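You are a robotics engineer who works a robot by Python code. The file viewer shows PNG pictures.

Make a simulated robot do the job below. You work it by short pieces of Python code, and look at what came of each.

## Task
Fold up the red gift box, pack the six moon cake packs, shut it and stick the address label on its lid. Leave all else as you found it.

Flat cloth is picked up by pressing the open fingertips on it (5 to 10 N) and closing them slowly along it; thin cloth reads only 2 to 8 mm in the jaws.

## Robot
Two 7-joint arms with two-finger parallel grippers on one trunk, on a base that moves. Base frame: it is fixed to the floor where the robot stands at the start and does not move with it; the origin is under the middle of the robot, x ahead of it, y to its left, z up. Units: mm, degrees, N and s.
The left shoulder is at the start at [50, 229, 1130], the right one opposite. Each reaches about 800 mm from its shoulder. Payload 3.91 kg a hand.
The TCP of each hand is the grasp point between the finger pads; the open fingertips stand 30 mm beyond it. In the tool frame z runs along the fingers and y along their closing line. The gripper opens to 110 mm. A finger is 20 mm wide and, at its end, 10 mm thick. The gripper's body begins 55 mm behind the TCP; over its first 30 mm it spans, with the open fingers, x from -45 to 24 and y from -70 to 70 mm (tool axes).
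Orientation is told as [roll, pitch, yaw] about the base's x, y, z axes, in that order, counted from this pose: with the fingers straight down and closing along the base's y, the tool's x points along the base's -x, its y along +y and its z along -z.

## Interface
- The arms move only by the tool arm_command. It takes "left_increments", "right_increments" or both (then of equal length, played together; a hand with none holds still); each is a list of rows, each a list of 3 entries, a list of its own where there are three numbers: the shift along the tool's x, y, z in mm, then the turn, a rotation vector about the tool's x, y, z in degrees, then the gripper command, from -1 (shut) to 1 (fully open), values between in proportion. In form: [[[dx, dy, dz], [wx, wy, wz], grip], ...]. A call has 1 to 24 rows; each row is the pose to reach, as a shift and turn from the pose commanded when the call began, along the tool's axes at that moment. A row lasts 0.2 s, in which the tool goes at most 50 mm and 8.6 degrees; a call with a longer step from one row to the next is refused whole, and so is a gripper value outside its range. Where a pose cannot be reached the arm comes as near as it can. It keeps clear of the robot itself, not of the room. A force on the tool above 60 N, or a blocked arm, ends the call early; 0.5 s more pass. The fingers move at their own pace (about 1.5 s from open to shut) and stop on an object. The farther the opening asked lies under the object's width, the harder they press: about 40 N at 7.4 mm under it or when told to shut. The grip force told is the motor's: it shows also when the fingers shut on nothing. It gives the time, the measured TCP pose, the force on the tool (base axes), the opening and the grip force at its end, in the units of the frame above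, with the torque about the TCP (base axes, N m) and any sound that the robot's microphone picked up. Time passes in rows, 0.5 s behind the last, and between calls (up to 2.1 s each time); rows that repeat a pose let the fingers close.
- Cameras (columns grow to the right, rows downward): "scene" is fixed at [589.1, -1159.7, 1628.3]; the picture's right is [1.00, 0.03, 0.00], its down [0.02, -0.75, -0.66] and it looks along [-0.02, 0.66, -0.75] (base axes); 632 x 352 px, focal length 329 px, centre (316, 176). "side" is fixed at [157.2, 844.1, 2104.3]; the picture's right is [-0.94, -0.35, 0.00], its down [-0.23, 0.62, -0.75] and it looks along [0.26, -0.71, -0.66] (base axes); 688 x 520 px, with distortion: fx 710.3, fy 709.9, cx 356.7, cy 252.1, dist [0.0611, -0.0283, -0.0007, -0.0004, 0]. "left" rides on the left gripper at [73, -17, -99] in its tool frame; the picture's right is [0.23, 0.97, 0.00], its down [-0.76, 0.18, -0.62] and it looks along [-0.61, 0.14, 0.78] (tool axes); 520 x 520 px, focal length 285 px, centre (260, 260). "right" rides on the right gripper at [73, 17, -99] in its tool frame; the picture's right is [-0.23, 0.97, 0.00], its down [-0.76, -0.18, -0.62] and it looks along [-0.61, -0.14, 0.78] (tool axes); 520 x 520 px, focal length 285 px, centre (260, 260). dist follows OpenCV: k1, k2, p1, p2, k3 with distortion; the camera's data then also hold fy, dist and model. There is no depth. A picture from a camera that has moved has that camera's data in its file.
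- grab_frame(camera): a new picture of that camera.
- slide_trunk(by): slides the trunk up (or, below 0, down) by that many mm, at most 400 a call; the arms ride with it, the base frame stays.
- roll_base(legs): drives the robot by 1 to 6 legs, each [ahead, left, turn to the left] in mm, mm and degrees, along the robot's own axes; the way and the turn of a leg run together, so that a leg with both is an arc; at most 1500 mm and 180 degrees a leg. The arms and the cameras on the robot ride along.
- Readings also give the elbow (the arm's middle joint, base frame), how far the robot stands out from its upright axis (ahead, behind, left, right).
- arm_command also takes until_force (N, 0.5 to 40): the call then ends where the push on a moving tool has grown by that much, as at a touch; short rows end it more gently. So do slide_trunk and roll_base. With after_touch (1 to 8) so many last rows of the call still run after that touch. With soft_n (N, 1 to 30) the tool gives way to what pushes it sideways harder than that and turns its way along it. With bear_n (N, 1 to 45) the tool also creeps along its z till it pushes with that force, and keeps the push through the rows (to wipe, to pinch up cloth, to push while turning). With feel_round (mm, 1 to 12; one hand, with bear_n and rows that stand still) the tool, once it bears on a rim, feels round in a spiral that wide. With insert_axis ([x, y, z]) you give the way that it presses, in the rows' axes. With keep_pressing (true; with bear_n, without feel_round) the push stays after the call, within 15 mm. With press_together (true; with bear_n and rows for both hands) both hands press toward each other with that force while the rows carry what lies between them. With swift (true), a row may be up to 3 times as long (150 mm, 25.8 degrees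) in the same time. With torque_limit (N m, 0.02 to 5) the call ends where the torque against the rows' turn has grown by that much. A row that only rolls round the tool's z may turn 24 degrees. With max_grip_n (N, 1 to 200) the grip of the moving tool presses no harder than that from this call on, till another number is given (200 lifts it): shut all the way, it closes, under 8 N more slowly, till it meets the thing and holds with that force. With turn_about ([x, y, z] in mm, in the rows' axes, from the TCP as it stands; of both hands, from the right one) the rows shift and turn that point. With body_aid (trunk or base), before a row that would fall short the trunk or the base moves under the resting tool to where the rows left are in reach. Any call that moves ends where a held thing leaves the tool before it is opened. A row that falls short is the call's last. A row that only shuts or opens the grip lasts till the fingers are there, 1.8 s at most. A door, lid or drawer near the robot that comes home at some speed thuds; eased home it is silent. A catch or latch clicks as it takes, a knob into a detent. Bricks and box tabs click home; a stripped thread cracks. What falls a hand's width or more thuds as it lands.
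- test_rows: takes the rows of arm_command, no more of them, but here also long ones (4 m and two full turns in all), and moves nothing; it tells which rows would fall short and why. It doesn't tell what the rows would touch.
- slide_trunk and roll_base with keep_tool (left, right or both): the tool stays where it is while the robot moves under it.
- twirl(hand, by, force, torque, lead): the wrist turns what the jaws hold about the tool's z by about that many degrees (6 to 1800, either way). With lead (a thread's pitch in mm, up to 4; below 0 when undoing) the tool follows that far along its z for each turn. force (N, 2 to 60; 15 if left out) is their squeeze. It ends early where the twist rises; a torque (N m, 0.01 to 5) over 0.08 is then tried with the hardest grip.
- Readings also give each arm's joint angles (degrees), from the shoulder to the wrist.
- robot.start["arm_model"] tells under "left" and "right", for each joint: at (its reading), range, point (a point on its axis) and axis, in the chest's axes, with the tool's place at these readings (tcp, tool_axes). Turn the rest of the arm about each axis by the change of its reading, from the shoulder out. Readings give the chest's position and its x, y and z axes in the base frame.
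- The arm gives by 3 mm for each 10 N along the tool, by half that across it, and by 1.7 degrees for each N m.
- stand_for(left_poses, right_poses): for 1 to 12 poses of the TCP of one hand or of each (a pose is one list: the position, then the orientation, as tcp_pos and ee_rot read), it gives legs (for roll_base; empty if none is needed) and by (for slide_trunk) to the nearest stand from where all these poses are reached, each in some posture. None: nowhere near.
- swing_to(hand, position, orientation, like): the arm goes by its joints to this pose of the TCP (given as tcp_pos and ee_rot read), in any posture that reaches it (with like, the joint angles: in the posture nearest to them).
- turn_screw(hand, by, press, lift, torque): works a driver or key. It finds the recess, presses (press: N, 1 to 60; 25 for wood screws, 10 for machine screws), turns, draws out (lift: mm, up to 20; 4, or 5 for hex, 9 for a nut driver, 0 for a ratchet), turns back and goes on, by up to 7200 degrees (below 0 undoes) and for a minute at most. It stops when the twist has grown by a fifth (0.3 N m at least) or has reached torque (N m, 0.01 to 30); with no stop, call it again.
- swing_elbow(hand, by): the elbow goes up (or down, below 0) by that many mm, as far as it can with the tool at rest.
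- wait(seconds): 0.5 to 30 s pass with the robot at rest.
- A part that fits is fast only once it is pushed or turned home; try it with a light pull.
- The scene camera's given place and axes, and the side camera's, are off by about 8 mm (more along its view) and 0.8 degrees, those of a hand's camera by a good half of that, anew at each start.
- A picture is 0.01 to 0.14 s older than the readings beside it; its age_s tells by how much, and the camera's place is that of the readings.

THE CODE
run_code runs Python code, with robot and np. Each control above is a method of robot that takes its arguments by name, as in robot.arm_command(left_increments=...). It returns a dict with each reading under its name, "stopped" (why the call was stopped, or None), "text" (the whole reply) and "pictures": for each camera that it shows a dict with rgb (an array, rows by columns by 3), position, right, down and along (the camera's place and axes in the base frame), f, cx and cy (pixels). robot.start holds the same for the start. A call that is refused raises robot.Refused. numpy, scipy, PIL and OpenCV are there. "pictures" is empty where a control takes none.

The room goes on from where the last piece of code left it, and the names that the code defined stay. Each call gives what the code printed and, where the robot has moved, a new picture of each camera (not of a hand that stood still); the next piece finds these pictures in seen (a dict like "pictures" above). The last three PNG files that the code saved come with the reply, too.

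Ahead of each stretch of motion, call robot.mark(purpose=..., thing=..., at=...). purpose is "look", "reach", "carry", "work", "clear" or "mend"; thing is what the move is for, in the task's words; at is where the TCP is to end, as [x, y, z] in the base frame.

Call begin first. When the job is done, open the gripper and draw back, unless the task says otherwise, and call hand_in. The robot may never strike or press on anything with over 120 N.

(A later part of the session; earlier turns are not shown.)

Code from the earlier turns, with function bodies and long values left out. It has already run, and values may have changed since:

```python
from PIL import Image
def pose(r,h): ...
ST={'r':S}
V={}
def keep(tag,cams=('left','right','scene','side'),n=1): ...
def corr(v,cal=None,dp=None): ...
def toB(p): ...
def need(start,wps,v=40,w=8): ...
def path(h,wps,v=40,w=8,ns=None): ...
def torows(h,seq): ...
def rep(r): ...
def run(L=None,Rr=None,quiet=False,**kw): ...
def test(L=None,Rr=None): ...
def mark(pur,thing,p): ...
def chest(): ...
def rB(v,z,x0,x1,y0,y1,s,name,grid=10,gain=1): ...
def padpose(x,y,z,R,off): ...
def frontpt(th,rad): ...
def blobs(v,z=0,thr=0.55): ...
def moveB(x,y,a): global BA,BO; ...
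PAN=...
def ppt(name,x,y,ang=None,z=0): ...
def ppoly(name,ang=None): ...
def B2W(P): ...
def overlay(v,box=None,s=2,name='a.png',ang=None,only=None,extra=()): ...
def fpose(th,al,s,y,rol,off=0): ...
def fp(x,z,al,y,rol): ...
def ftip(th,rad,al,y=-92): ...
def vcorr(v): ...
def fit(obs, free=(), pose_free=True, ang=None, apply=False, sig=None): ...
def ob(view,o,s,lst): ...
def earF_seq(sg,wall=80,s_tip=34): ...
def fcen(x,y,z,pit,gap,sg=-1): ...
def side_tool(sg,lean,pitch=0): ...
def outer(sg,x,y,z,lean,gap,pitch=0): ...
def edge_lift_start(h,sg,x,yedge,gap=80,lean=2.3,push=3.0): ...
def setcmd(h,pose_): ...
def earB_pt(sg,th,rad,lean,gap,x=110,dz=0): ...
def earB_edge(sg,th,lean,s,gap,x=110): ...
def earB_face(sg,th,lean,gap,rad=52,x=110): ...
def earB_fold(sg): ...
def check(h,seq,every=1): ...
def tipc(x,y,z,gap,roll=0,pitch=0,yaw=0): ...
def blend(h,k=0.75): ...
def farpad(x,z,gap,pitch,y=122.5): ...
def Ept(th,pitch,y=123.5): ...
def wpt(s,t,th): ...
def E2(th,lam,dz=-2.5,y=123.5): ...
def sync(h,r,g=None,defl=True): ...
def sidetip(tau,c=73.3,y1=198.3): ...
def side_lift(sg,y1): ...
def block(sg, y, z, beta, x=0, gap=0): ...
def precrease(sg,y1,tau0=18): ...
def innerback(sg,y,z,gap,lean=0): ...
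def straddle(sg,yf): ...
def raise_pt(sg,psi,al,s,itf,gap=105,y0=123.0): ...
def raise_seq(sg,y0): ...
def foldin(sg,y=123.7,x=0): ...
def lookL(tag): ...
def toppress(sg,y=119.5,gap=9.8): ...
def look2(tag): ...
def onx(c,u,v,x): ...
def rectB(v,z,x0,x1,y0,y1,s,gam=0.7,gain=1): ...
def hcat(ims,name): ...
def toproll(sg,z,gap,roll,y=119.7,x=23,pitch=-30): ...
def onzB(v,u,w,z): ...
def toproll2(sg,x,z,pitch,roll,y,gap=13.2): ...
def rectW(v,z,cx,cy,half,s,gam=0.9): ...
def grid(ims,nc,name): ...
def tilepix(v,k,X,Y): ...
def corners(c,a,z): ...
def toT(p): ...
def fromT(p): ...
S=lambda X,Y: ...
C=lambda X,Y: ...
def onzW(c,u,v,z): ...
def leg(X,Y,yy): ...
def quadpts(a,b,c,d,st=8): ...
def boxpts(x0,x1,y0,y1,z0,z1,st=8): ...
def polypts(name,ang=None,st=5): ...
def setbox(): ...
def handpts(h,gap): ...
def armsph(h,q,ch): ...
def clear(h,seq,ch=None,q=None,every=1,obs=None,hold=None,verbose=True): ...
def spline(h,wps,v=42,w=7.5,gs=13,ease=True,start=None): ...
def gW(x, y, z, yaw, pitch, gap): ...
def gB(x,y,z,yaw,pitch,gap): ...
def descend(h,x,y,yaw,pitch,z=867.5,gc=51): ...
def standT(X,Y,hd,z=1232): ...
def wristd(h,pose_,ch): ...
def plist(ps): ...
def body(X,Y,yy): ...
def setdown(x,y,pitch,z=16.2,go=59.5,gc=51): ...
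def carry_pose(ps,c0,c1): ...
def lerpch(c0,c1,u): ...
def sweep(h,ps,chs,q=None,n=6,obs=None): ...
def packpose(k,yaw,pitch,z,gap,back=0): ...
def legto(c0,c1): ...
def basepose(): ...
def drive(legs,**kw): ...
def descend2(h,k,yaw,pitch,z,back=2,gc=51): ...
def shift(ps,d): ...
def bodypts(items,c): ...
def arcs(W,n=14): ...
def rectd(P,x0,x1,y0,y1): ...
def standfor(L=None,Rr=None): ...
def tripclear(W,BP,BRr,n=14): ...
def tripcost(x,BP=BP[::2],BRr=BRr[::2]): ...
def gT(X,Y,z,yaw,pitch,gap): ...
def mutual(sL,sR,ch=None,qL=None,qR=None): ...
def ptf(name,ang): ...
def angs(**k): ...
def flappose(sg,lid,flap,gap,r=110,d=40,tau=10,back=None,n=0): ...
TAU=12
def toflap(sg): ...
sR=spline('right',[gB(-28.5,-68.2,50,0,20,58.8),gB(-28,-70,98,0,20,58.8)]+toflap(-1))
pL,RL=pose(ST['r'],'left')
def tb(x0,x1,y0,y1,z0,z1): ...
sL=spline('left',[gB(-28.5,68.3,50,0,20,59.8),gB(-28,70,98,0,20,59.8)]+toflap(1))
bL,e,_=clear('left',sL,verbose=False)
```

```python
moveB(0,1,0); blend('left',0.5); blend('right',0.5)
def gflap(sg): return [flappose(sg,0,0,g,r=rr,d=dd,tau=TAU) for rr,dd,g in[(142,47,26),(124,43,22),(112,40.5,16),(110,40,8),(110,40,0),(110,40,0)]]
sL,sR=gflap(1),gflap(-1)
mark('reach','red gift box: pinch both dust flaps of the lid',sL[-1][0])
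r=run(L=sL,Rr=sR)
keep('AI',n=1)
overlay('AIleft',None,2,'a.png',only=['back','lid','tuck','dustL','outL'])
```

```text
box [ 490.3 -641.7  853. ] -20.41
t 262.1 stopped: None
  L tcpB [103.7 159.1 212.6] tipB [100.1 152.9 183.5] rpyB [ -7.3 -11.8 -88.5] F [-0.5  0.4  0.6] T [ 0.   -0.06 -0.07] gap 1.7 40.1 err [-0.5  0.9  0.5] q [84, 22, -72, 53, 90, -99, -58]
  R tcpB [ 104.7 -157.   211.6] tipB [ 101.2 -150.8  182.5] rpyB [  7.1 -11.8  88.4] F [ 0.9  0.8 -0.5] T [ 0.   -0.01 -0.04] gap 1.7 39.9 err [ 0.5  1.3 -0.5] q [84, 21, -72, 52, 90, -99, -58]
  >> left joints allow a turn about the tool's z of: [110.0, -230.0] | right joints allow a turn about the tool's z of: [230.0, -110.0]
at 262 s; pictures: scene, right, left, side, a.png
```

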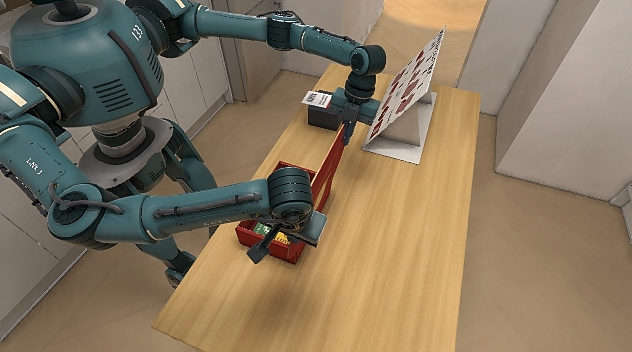

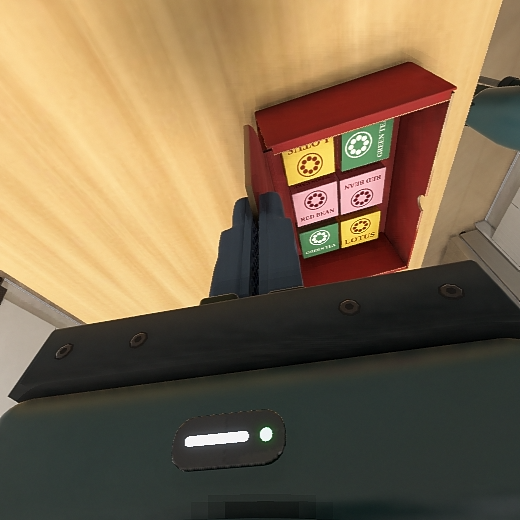

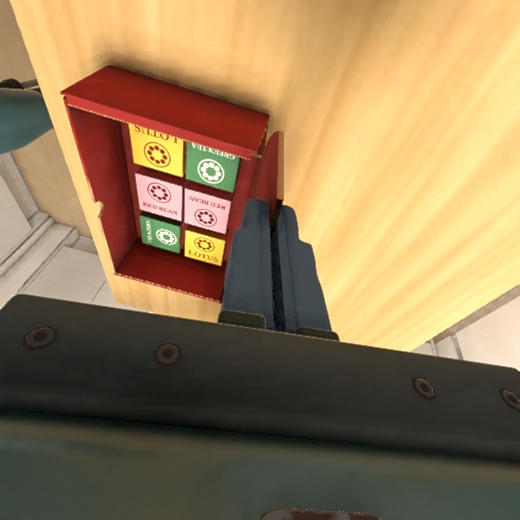

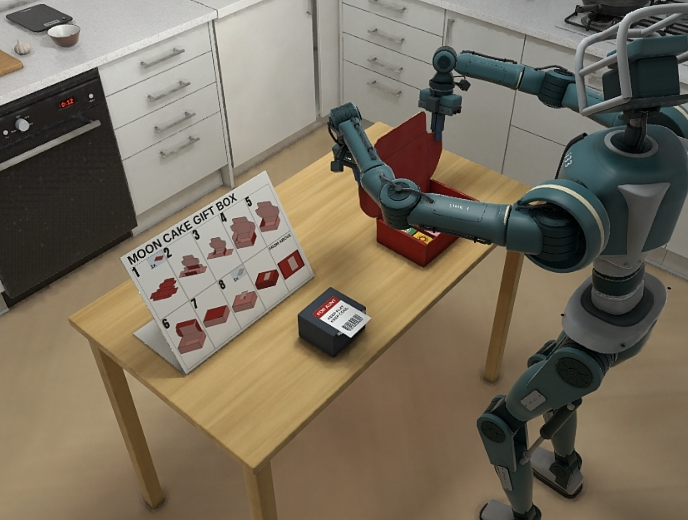

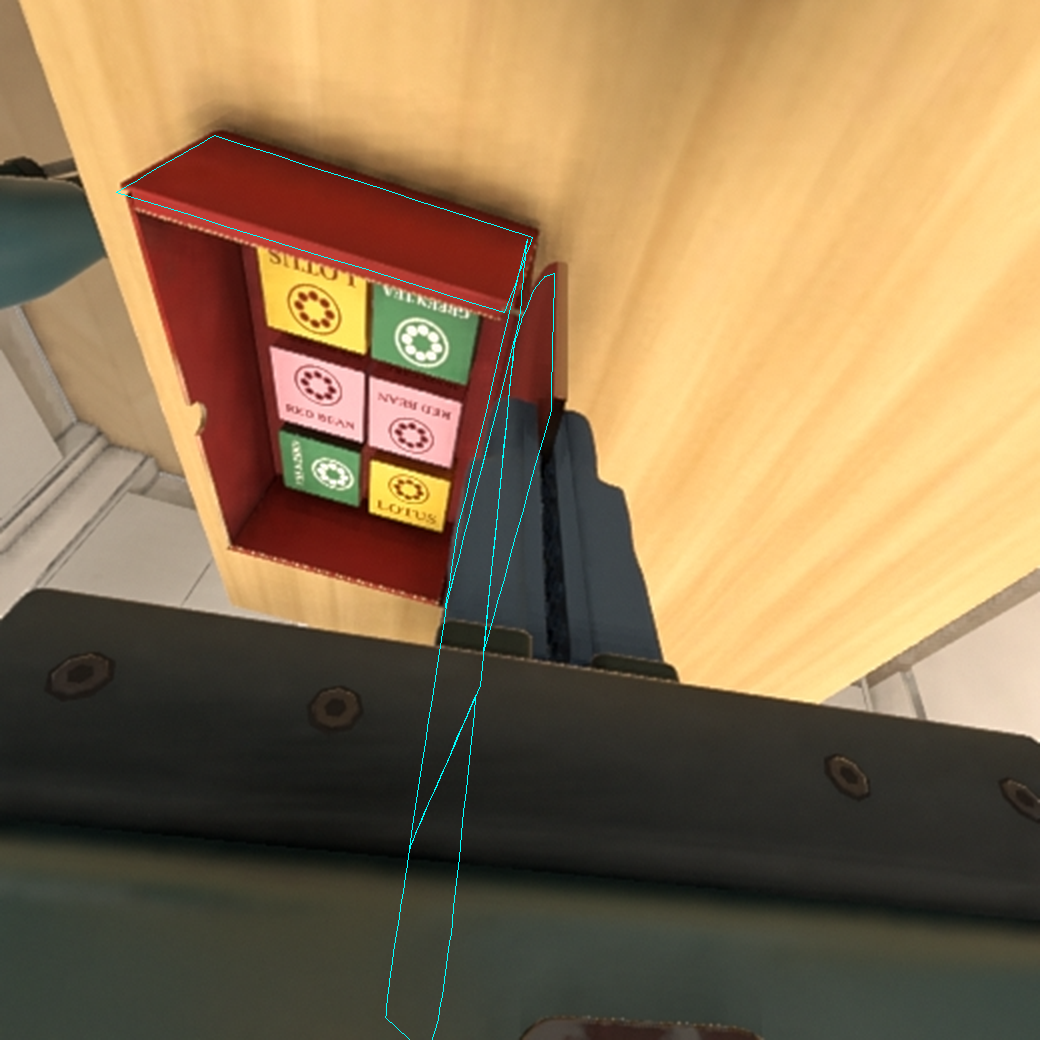

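```python
F1=[(0.3,5),(0.8,13),(1.3,21),(2,29),(3,37),(4,45),(5,53),(6,61),(7.5,69),(9.5,77),(12,84),(16,90),(22,92),(28,92),(32,92)]
sL=[flappose(1,l,f,0,tau=TAU) for l,f in F1]; sR=[flappose(-1,l,f,0,tau=TAU) for l,f in F1]
mark('work','red gift box: fold the dust flaps in and lower the lid',sL[-1][0])
r=run(L=sL,Rr=sR)
keep('AJ',n=1)
a=angs(lid=32,dustL=92,dustR=92)
overlay('AJleft',None,2,'a.png',ang=a,only=['back','lid','dustL','dustR','outL','outR','front'])
overlay('AJright',None,2,'b.png',ang=a,only=['back','lid','dustL','dustR','outL','outR','front'])
```

```text
t 265.6 stopped: None
  L tcpB [-13.2 111.  180.3] tipB [  4.9 111.3 156.4] rpyB [ -1.1 -37.1   2.6] F [-0.3  0.9 -1.4] T [-0.12 -0.09 -0.06] gap 1.7 40.4 err [ 0.3  0.6 -0.3] q [76, 38, -84, 121, 42, -88, 84]
  R tcpB [ -13.8 -108.4  181. ] tipB [   4.3 -108.8  157.1] rpyB [  1.1 -37.1  -3. ] F [ 0.4 -2.   6.1] T [-0.09  0.07  0.02] gap 1.7 40.1 err [-0.2  2.   0.4] q [76, 37, -84, 121, 42, -89, 84]
  >> left joints allow a turn about the tool's z of: [290.0, -150.0] | right joints allow a turn about the tool's z of: [150.0, -290.0]
at 266 s; pictures: scene, right, left, side, a.png, b.png
```

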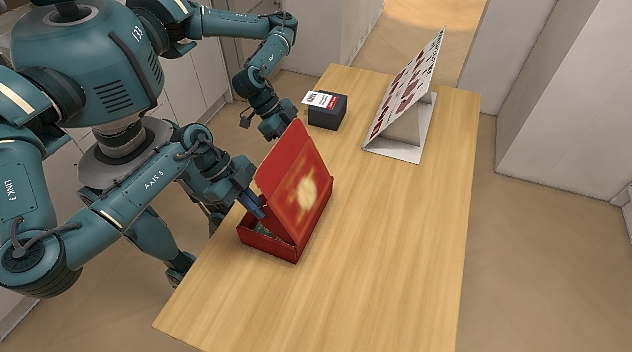

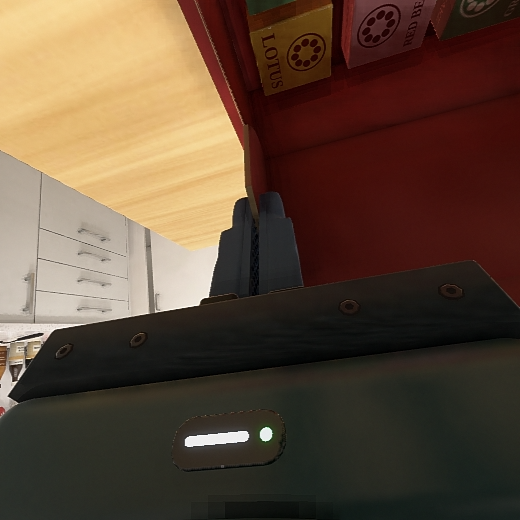

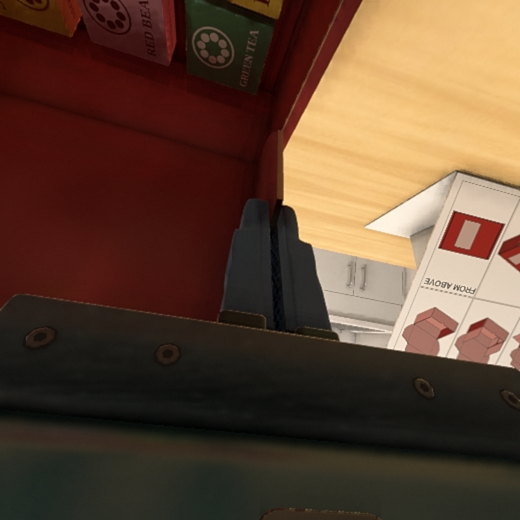

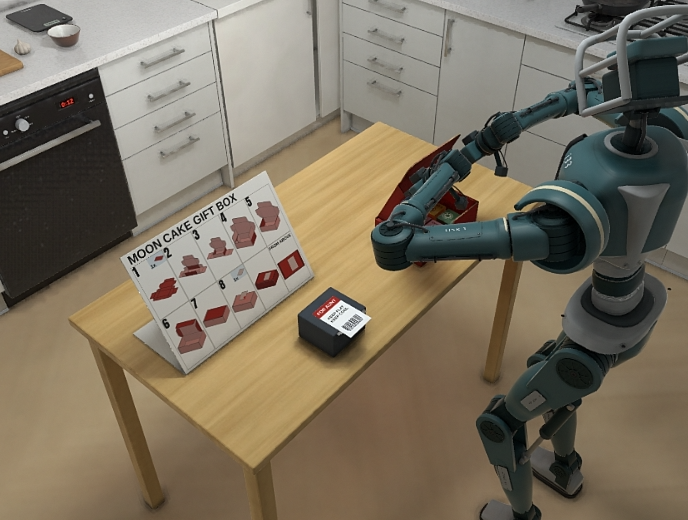

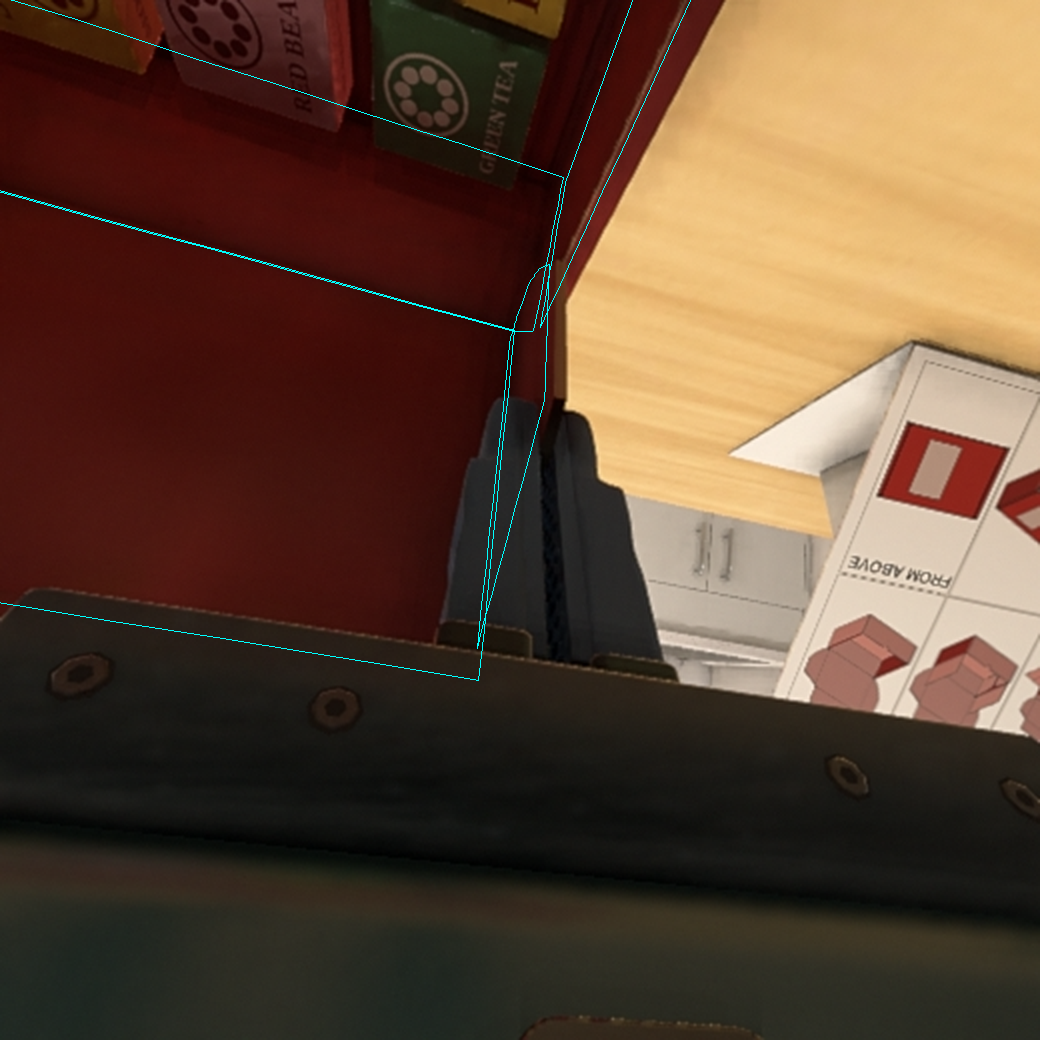

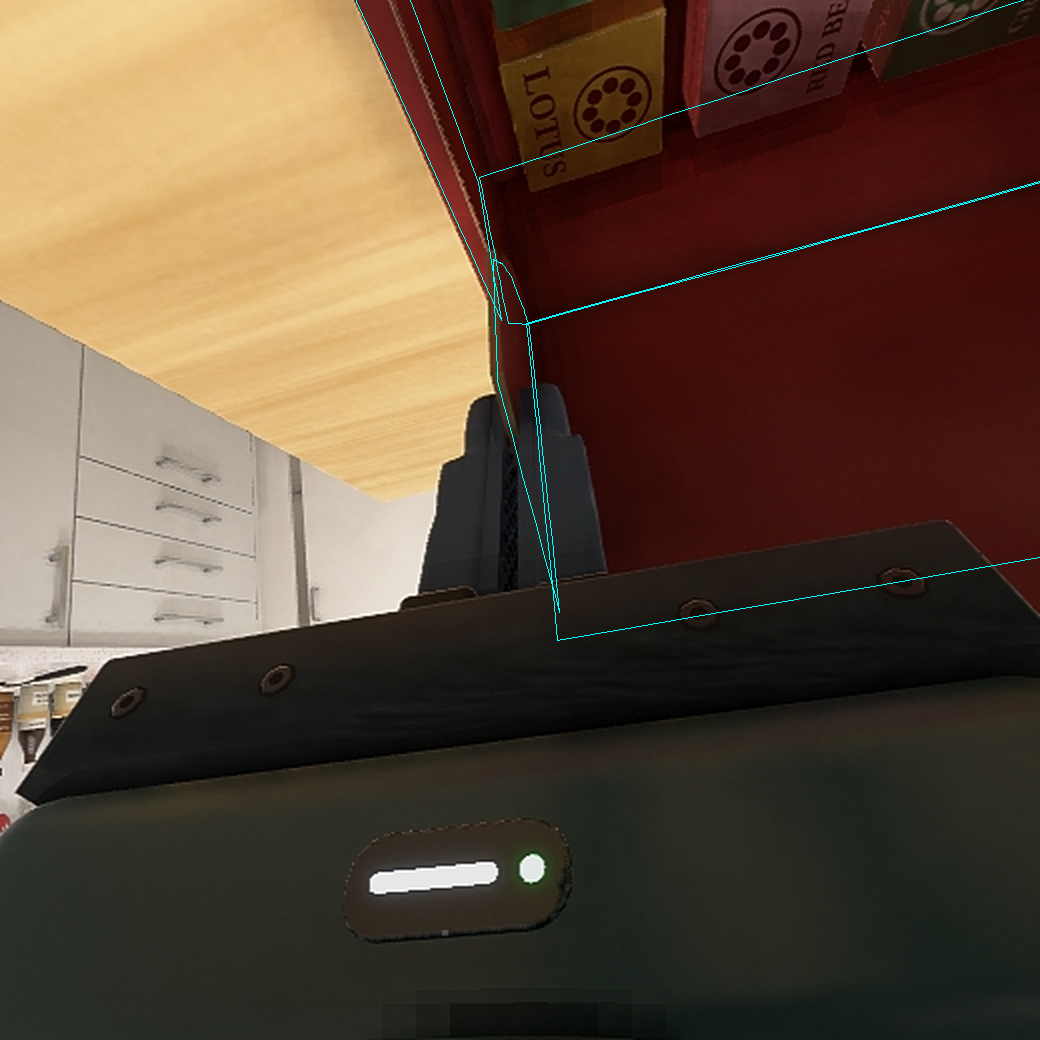

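```python
keep('AJ',('left','right','scene'),n=4)
gm=lambda v,box,s,g=0.5: Image.fromarray(np.clip((V[v]['rgb']/255)**g*255,0,255).astype(np.uint8)).crop(box).resize((int((box[2]-box[0])*s),int((box[3]-box[1])*s)),Image.BICUBIC)
grid([gm('AJleft',(230,80,330,220),7),gm('AJright',(200,80,300,220),7)],2,'a.png')
grid([rectB('AJleft',74.5,-20,95,95,135,7,0.5),rectB('AJright',74.5,-20,95,-135,-95,7,0.5),gm('AJscene',(235,170,345,275),7.5,0.7)],3,'b.png')
```

```text
at 266 s; pictures: a.png
```

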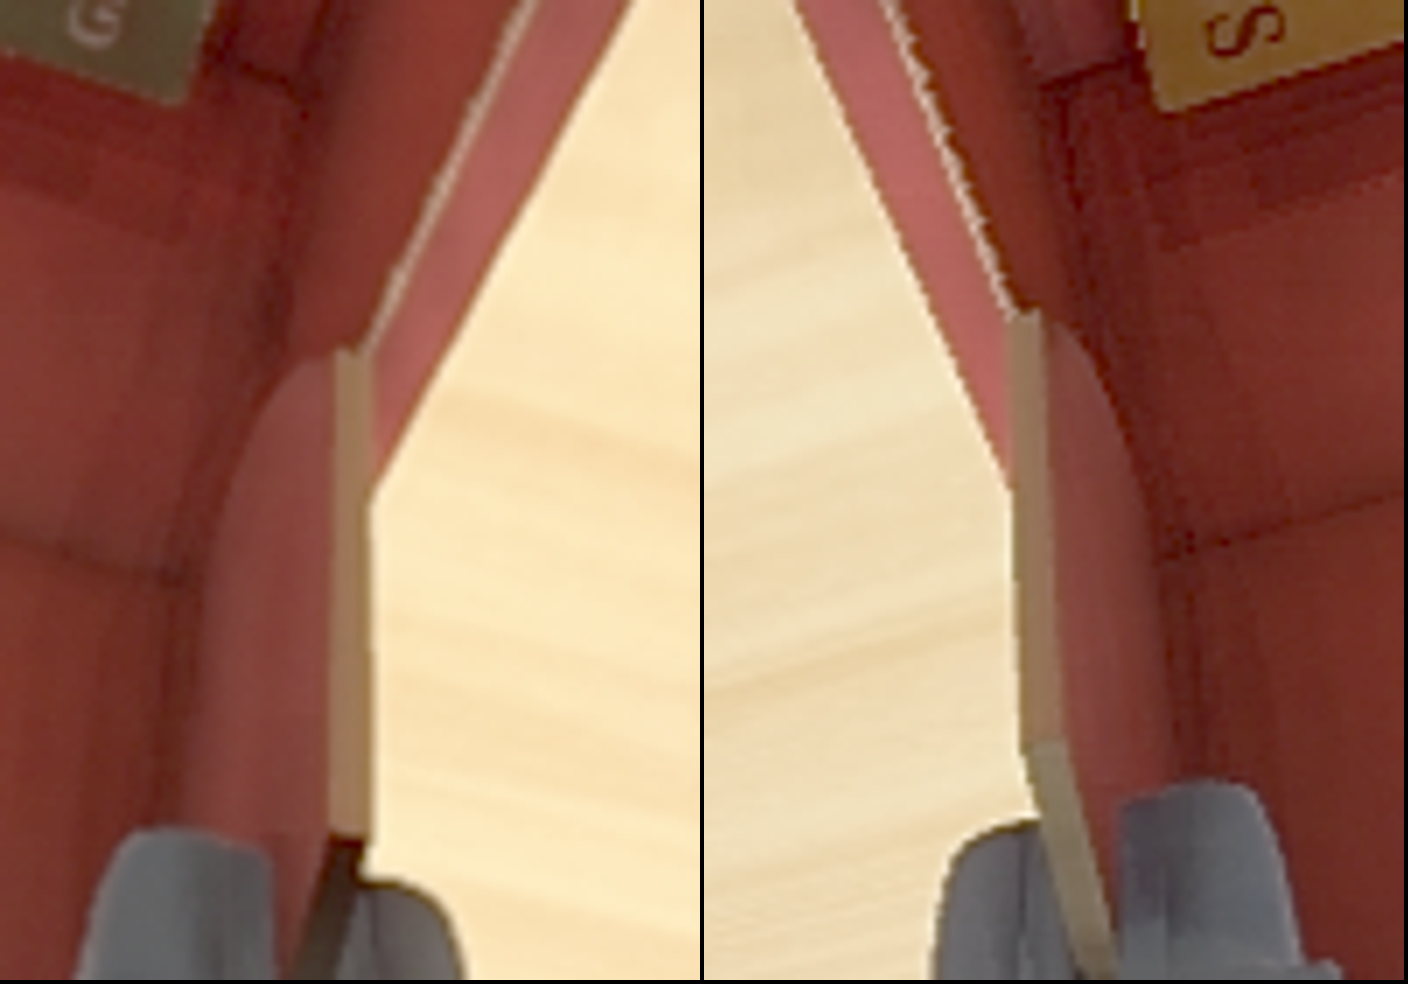

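```python
import inspect
for k,v in PAN.items(): print(k,v)
keep('AK',n=3)
hcat_=Image.new('RGB',(1040*1,520))
a=Image.fromarray(V['AKleft']['rgb']); b=Image.fromarray(V['AKright']['rgb'])
hcat_.paste(a,(0,0)); hcat_.paste(b,(520,0)); hcat_.resize((1560,780),Image.LANCZOS).save('a.png')
Image.fromarray(V['AKside']['rgb']).resize((1376,1040),Image.LANCZOS).save('b.png')
Image.fromarray(V['AKscene']['rgb']).resize((1264,704),Image.LANCZOS).save('c.png')
```

```text
floor (None, None, [(-78, -122.7), (78, -122.7), (78, 122.7), (-78, 122.7)])
front ('floor', ((-78, 0), (0, 1)), [(-78, -120), (-151.7, -120), (-151.7, -10.5), (-144, -7), (-141, 0), (-144, 7), (-151.7, 10.5), (-151.7, 120), (-78, 120)])
back ('floor', ((78, 0), (0, -1)), [(78, -120), (151, -120), (153.5, -112), (153.5, 112), (151, 120), (78, 120)])
lid ('back', ((153.5, 0), (0, -1)), [(153.5, -112), (308, -112), (308, 112), (153.5, 112)])
tuck ('lid', ((308, 0), (0, -1)), [(308, -105.5), (358, -105.5), (371, -100), (377, -87), (377, 87), (371, 100), (358, 105.5), (308, 105.5)])
earFL ('front', ((0, 120), (1, 0)), [(-80.8, 120), (-80.8, 191), (-84, 194), (-134.5, 194), (-148, 169), (-150.3, 120)])
earBL ('back', ((0, 120), (1, 0)), [(81.3, 120), (81.3, 191), (84.5, 194), (135.4, 194), (148, 169), (151, 120)])
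dustL ('lid', ((0, 112), (1, 0)), [(157, 112), (163, 127), (180, 149), (200, 164), (222, 176.5), (277.4, 176.5), (299, 112)])
outL ('floor', ((0, 122.7), (1, 0)), [(-79.4, 122.7), (-79.4, 197.3), (79.4, 197.3), (79.4, 122.7)])
stripL ('outL', ((0, 197.3), (1, 0)), [(-75.3, 197.3), (-75.3, 203), (75.3, 203), (75.3, 197.3)])
inL ('stripL', ((0, 203), (1, 0)), [(-75.3, 203), (-72.7, 276.3), (72.7, 276.3), (75.3, 203)])
earFR ('front', ((0, -120), (-1, 0)), [(-80.8, -120), (-80.8, -191), (-84, -194), (-134.5, -194), (-148, -169), (-150.3, -120)])
earBR ('back', ((0, -120), (-1, 0)), [(81.3, -120), (81.3, -191), (84.5, -194), (135.4, -194), (148, -169), (151, -120)])
dustR ('lid', ((0, -112), (-1, 0)), [(157, -112), (163, -127), (180, -149), (200, -164), (222, -176.5), (277.4, -176.5), (299, -112)])
outR ('floor', ((0, -122.7), (-1, 0)), [(-79.4, -122.7), (-79.4, -197.3), (79.4, -197.3), (79.4, -122.7)])
stripR ('outR', ((0, -197.3), (-1, 0)), [(-75.3, -197.3), (-75.3, -203), (75.3, -203), (75.3, -197.3)])
inR ('stripR', ((0, -203), (-1, 0)), [(-75.3, -203), (-72.7, -276.3), (72.7, -276.3), (75.3, -203)])
at 266 s; pictures: a.png, b.png, c.png
```

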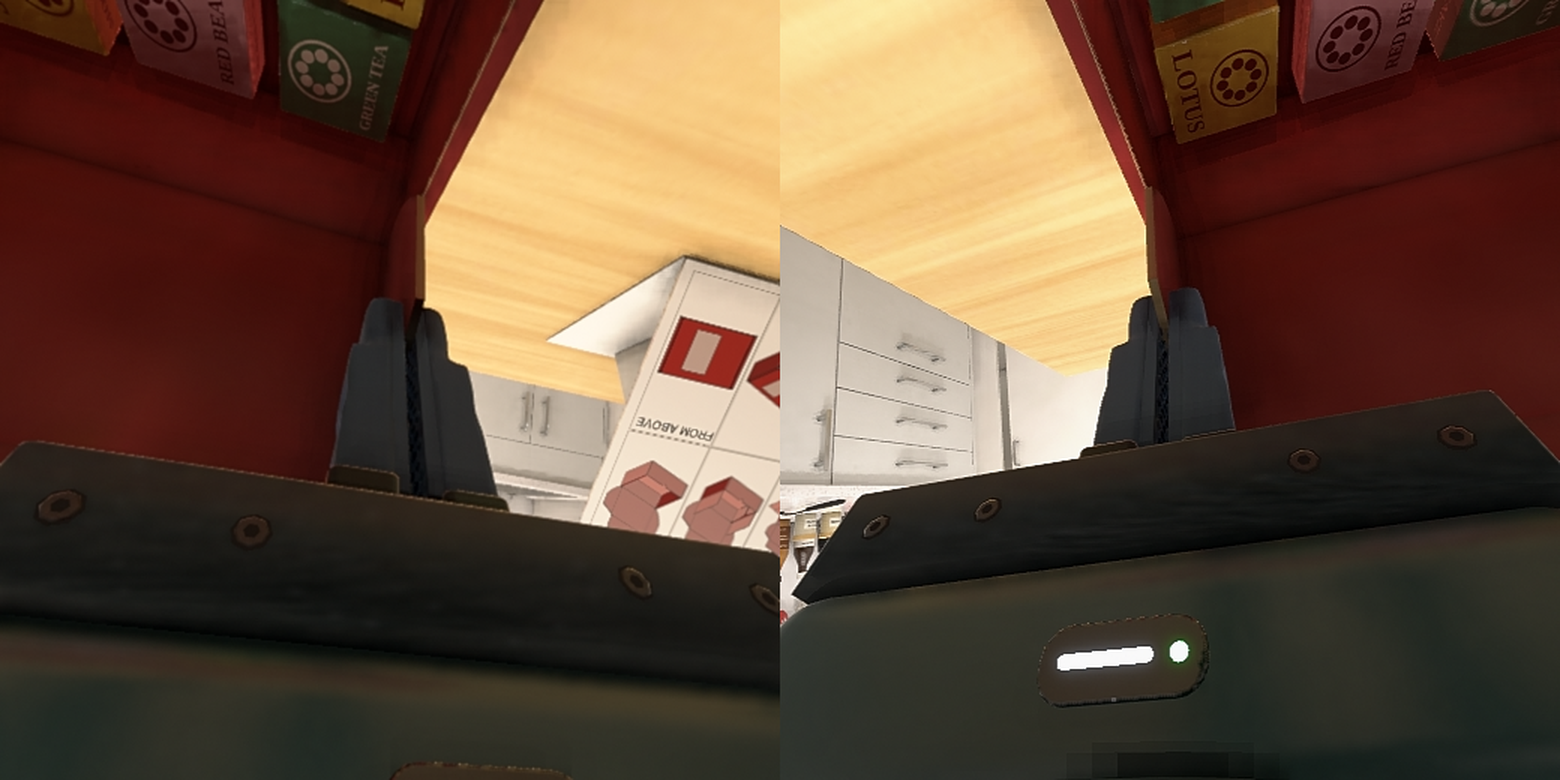

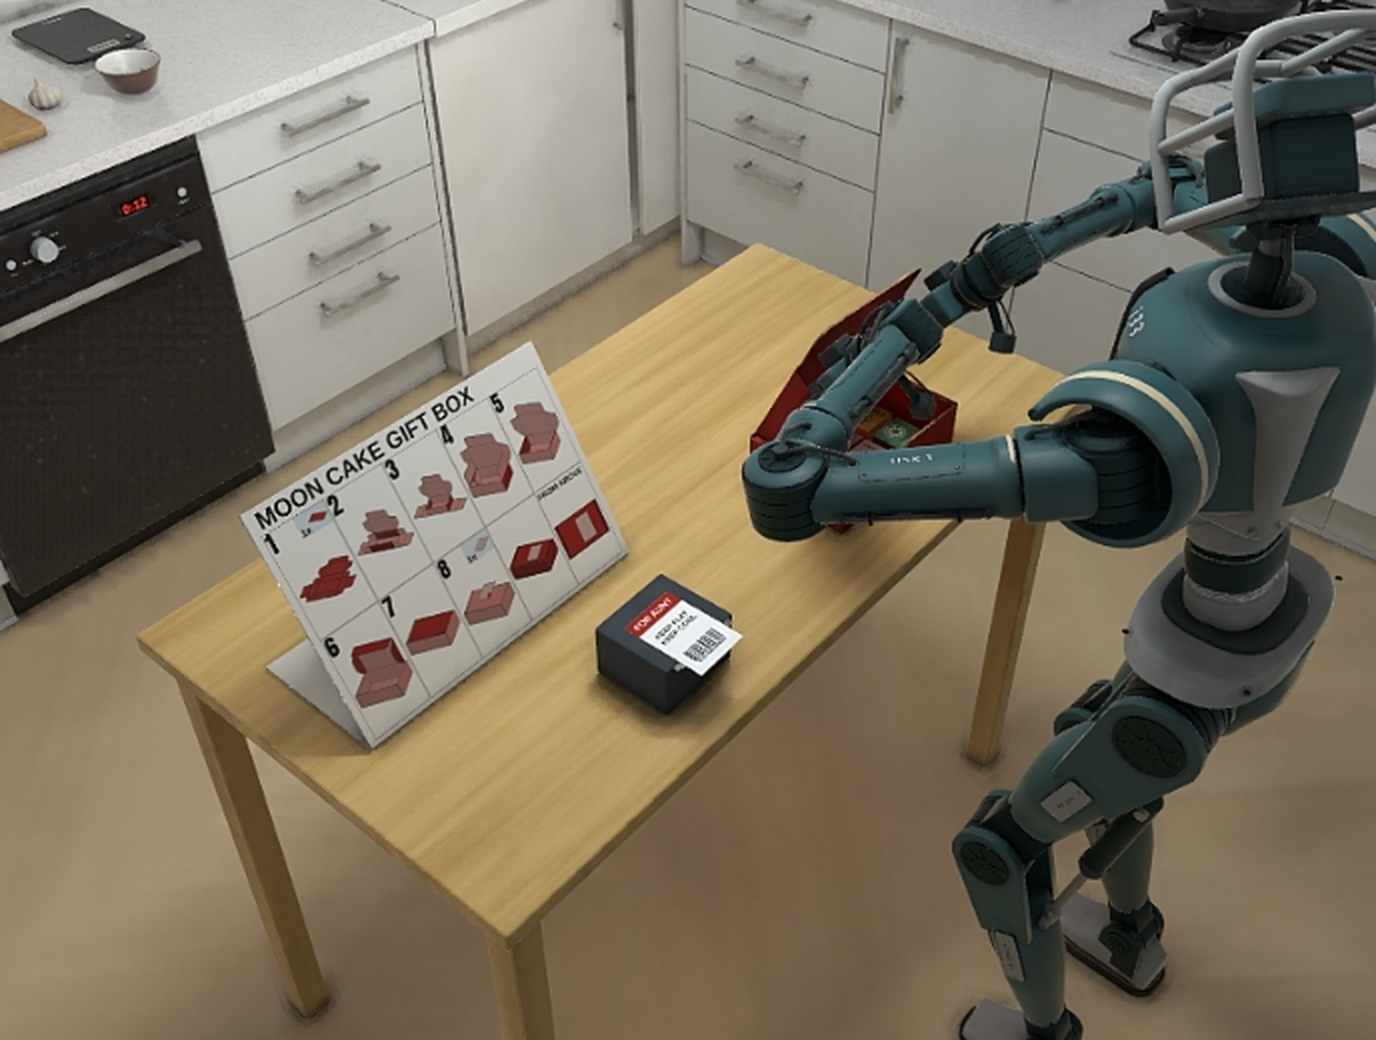

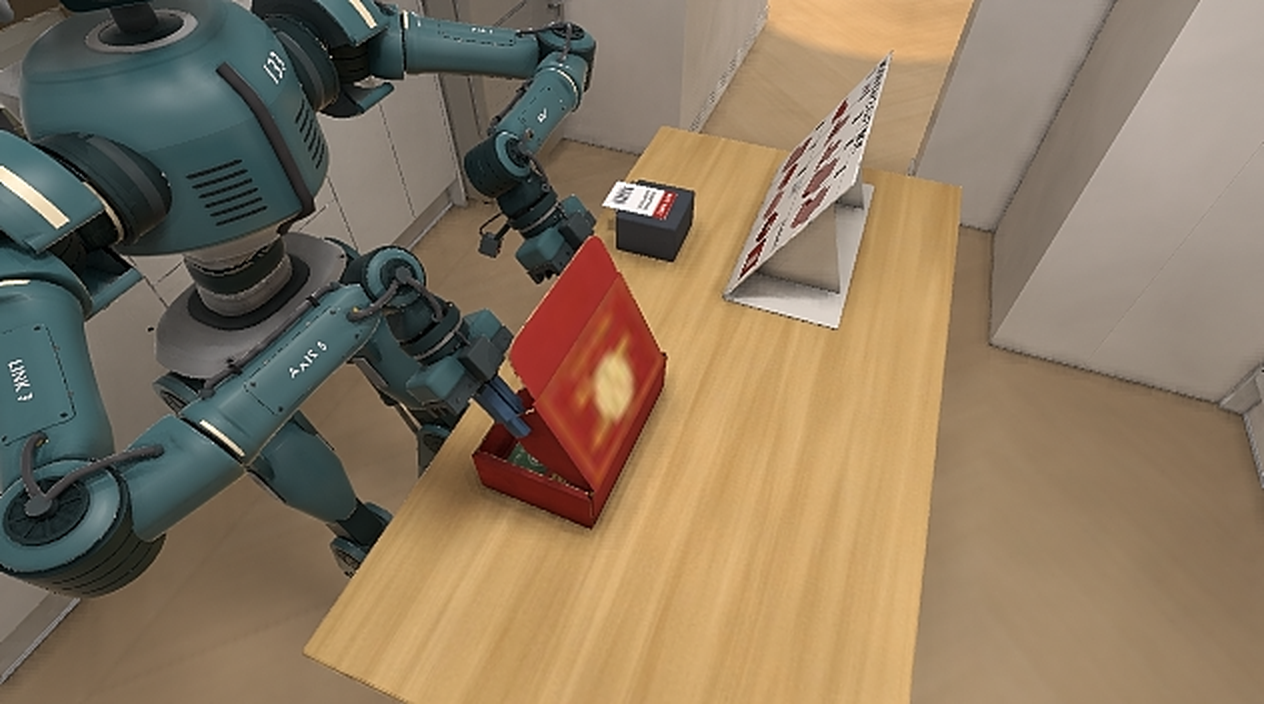

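```python
keep('AK',('left','right'),n=8)
def z_(v,box,s,g=0.6):
    im=Image.fromarray(V[v]['rgb']).crop(box); im=im.resize((im.width*s,im.height*s),Image.BICUBIC)
    return Image.fromarray((((np.asarray(im)/255)**g)*255).astype(np.uint8))
a=z_('AKleft',(220,0,380,230),5); b=z_('AKright',(150,0,310,230),5)
W=Image.new('RGB',(1600,1150)); W.paste(a,(0,0)); W.paste(b,(800,0)); W.save('a.png')
A=angs(lid=32,dustL=92,dustR=92)
overlay('AKleft',(220,0,380,230),5,'b1.png',A,['dustL','stripL','lid','back'])
overlay('AKright',(150,0,310,230),5,'b2.png',A,['dustR','stripR','lid','back'])
W=Image.new('RGB',(1600,1150)); W.paste(Image.open('b1.png'),(0,0)); W.paste(Image.open('b2.png'),(800,0)); W.save('b.png')
import os; os.remove('b1.png'); os.remove('b2.png')
rep(ST['r'])
for p in PAN['dustL'][2]: print(p, ppt('dustL',*p,A).round(1))
```

```text
t 265.6 stopped: None
  L tcpB [-13.2 111.  180.3] tipB [  4.9 111.3 156.4] rpyB [ -1.1 -37.1   2.6] F [-0.3  0.9 -1.4] T [-0.12 -0.09 -0.06] gap 1.7 40.4 err [ 0.3  0.6 -0.3] q [76, 38, -84, 121, 42, -88, 84]
  R tcpB [ -13.8 -108.4  181. ] tipB [   4.3 -108.8  157.1] rpyB [  1.1 -37.1  -3. ] F [ 0.4 -2.   6.1] T [-0.09  0.07  0.02] gap 1.7 40.1 err [-0.2  2.   0.4] q [76, 37, -84, 121, 42, -89, 84]
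  >> left joints allow a turn about the tool's z of: [290.0, -150.0] | right joints allow a turn about the tool's z of: [150.0, -290.0]
(157, 112) [ 85.8 110.9  77. ]
(163, 127) [ 69.6 110.4  76.1]
(180, 149) [ 42.5 109.6  82.2]
(200, 164) [ 20.5 109.1  94. ]
(222, 176.5) [ -0.1 108.6 108.7]
(277.4, 176.5) [-23.5 108.6 158.9]
(299, 112) [ 25.7 110.9 205.7]
at 266 s; pictures: a.png, b.png
```

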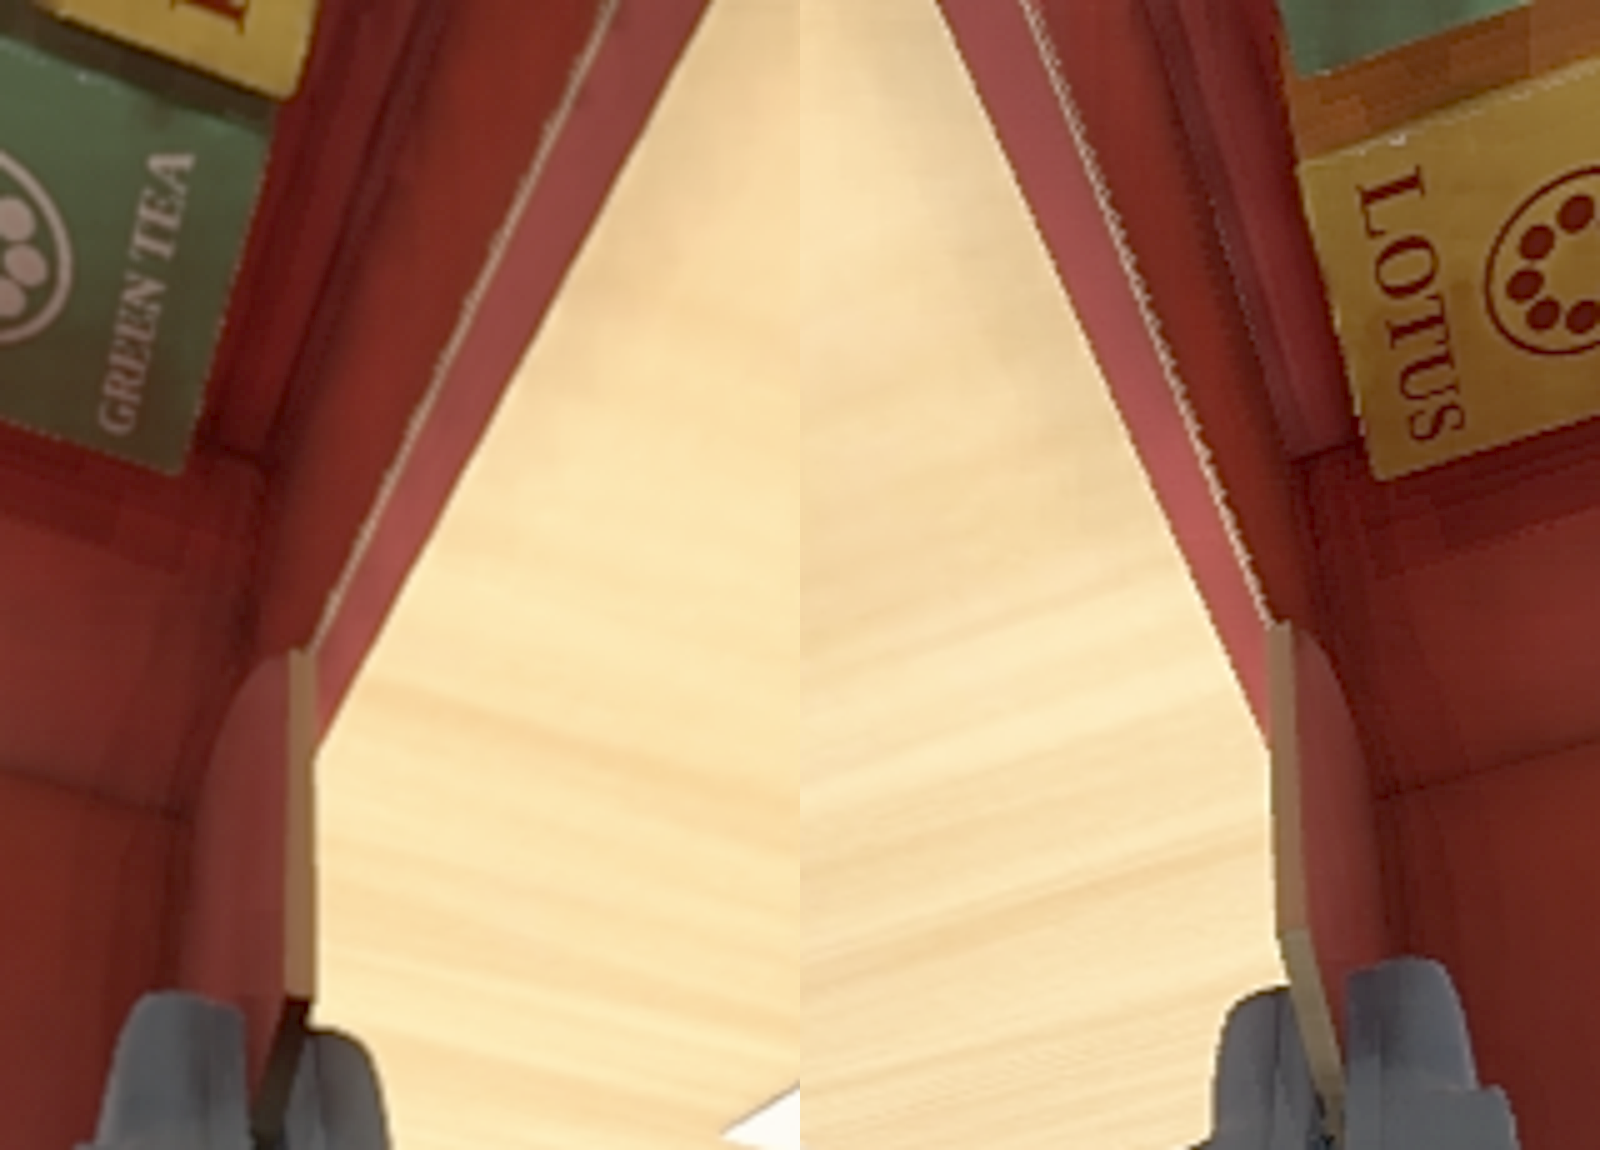

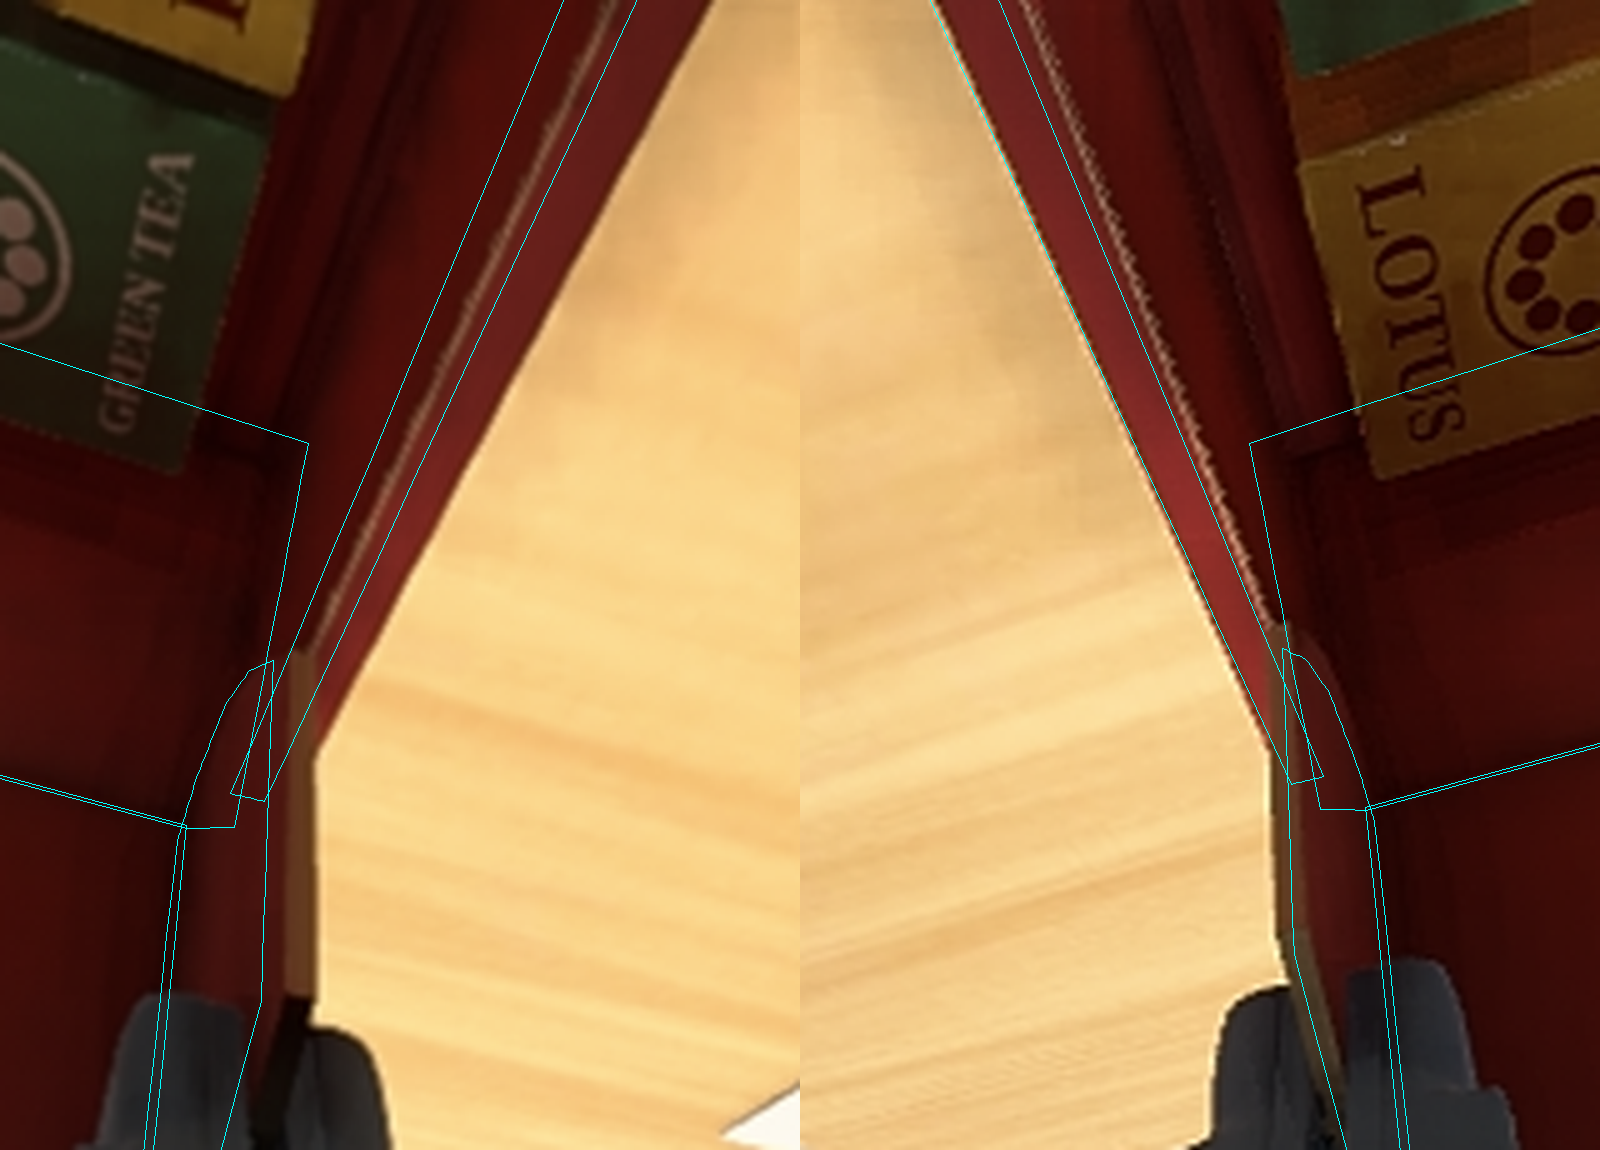

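```python
for v,x0,pts in (('AKleft',220,dict(flapout=(313,655,108.7),flapout2=(316,995,158.9),win1=(600,0,75),win2=(305,648,75),wout1=(712,0,75),wout2=(318,750,75))),
                 ('AKright',150,dict(flapout=(1268-800,628,108.7),flapout2=(1277-800,935,158.9),win1=(1033-800,0,75),win2=(1278-800,622,75),wout1=(935-800,0,75),wout2=(1268-800,748,75)))):
    print(v,toB(corr(V[v])['position']).round(1))
    for k,(u,w,z) in pts.items(): print('  ',k,np.round(onzB(v,x0+u/5,w/5,z),1))
```

```text
AKleft [-122.9   89.9  210.8]
   flapout [ -2.5 112.2 108.7]
   flapout2 [-26.8 112.2 158.9]
   win1 [-43.8 119.3  75. ]
   win2 [ 36.4 118.2  75. ]
   wout1 [-46.6 127.6  75. ]
   wout2 [ 56.  126.1  75. ]
AKright [-133.7  -88.3  220.4]
   flapout [  -3.9 -109.3  108.7]
   flapout2 [ -27.4 -109.1  158.9]
   win1 [ -46.3 -113.7   75. ]
   win2 [  34.7 -114.    75. ]
   wout1 [ -49.  -121.7   75. ]
   wout2 [  60.9 -123.    75. ]
at 266 s; pictures: none, as the robot has not moved
```

```python
ls=np.linspace(32,64,9)[1:]
ls=32+32*np.array([.07,.2,.34,.48,.62,.76,.9,1.0])
sL=[shift(flappose(1,l,92,0,tau=TAU),(0,0,0.3)) for l in ls]
sR=[shift(flappose(-1,l,92,0,tau=TAU),(0,0,min(1.8,0.6*(i+1)))) for i,l in enumerate(ls)]
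test(sL,sR)
mark('work','lid of the gift box (dust flaps into the tray)',sL[-1][0])
r=run(sL,sR,until_force=9)
keep('AL',n=3)
```

```text
every row is in reach
t 269.2 stopped: None
  L tcpB [-55.5 110.8 110.1] tipB [-27.6 111.   99.2] rpyB [ -4.5 -68.6   5.3] F [-0.3  2.7 -1.3] T [-0.13  0.13 -0.12] gap 1.7 40.2 err [-0.7  0.4 -1.2] q [60, 38, -105, 127, -18, -93, 104]
  R tcpB [ -54.4 -109.   113.1] tipB [ -26.4 -109.5  102.2] rpyB [  4.7 -68.7  -5.9] F [-0.1 -1.4  0.1] T [-0.03  0.1  -0.05] gap 1.7 40.5 err [0.4 1.3 0.3] q [60, 37, -105, 126, -17, -92, 104]
  >> left joints allow a turn about the tool's z of: [320.0, -130.0] | right joints allow a turn about the tool's z of: [130.0, -320.0]
at 269 s; pictures: scene, right, left, side
```

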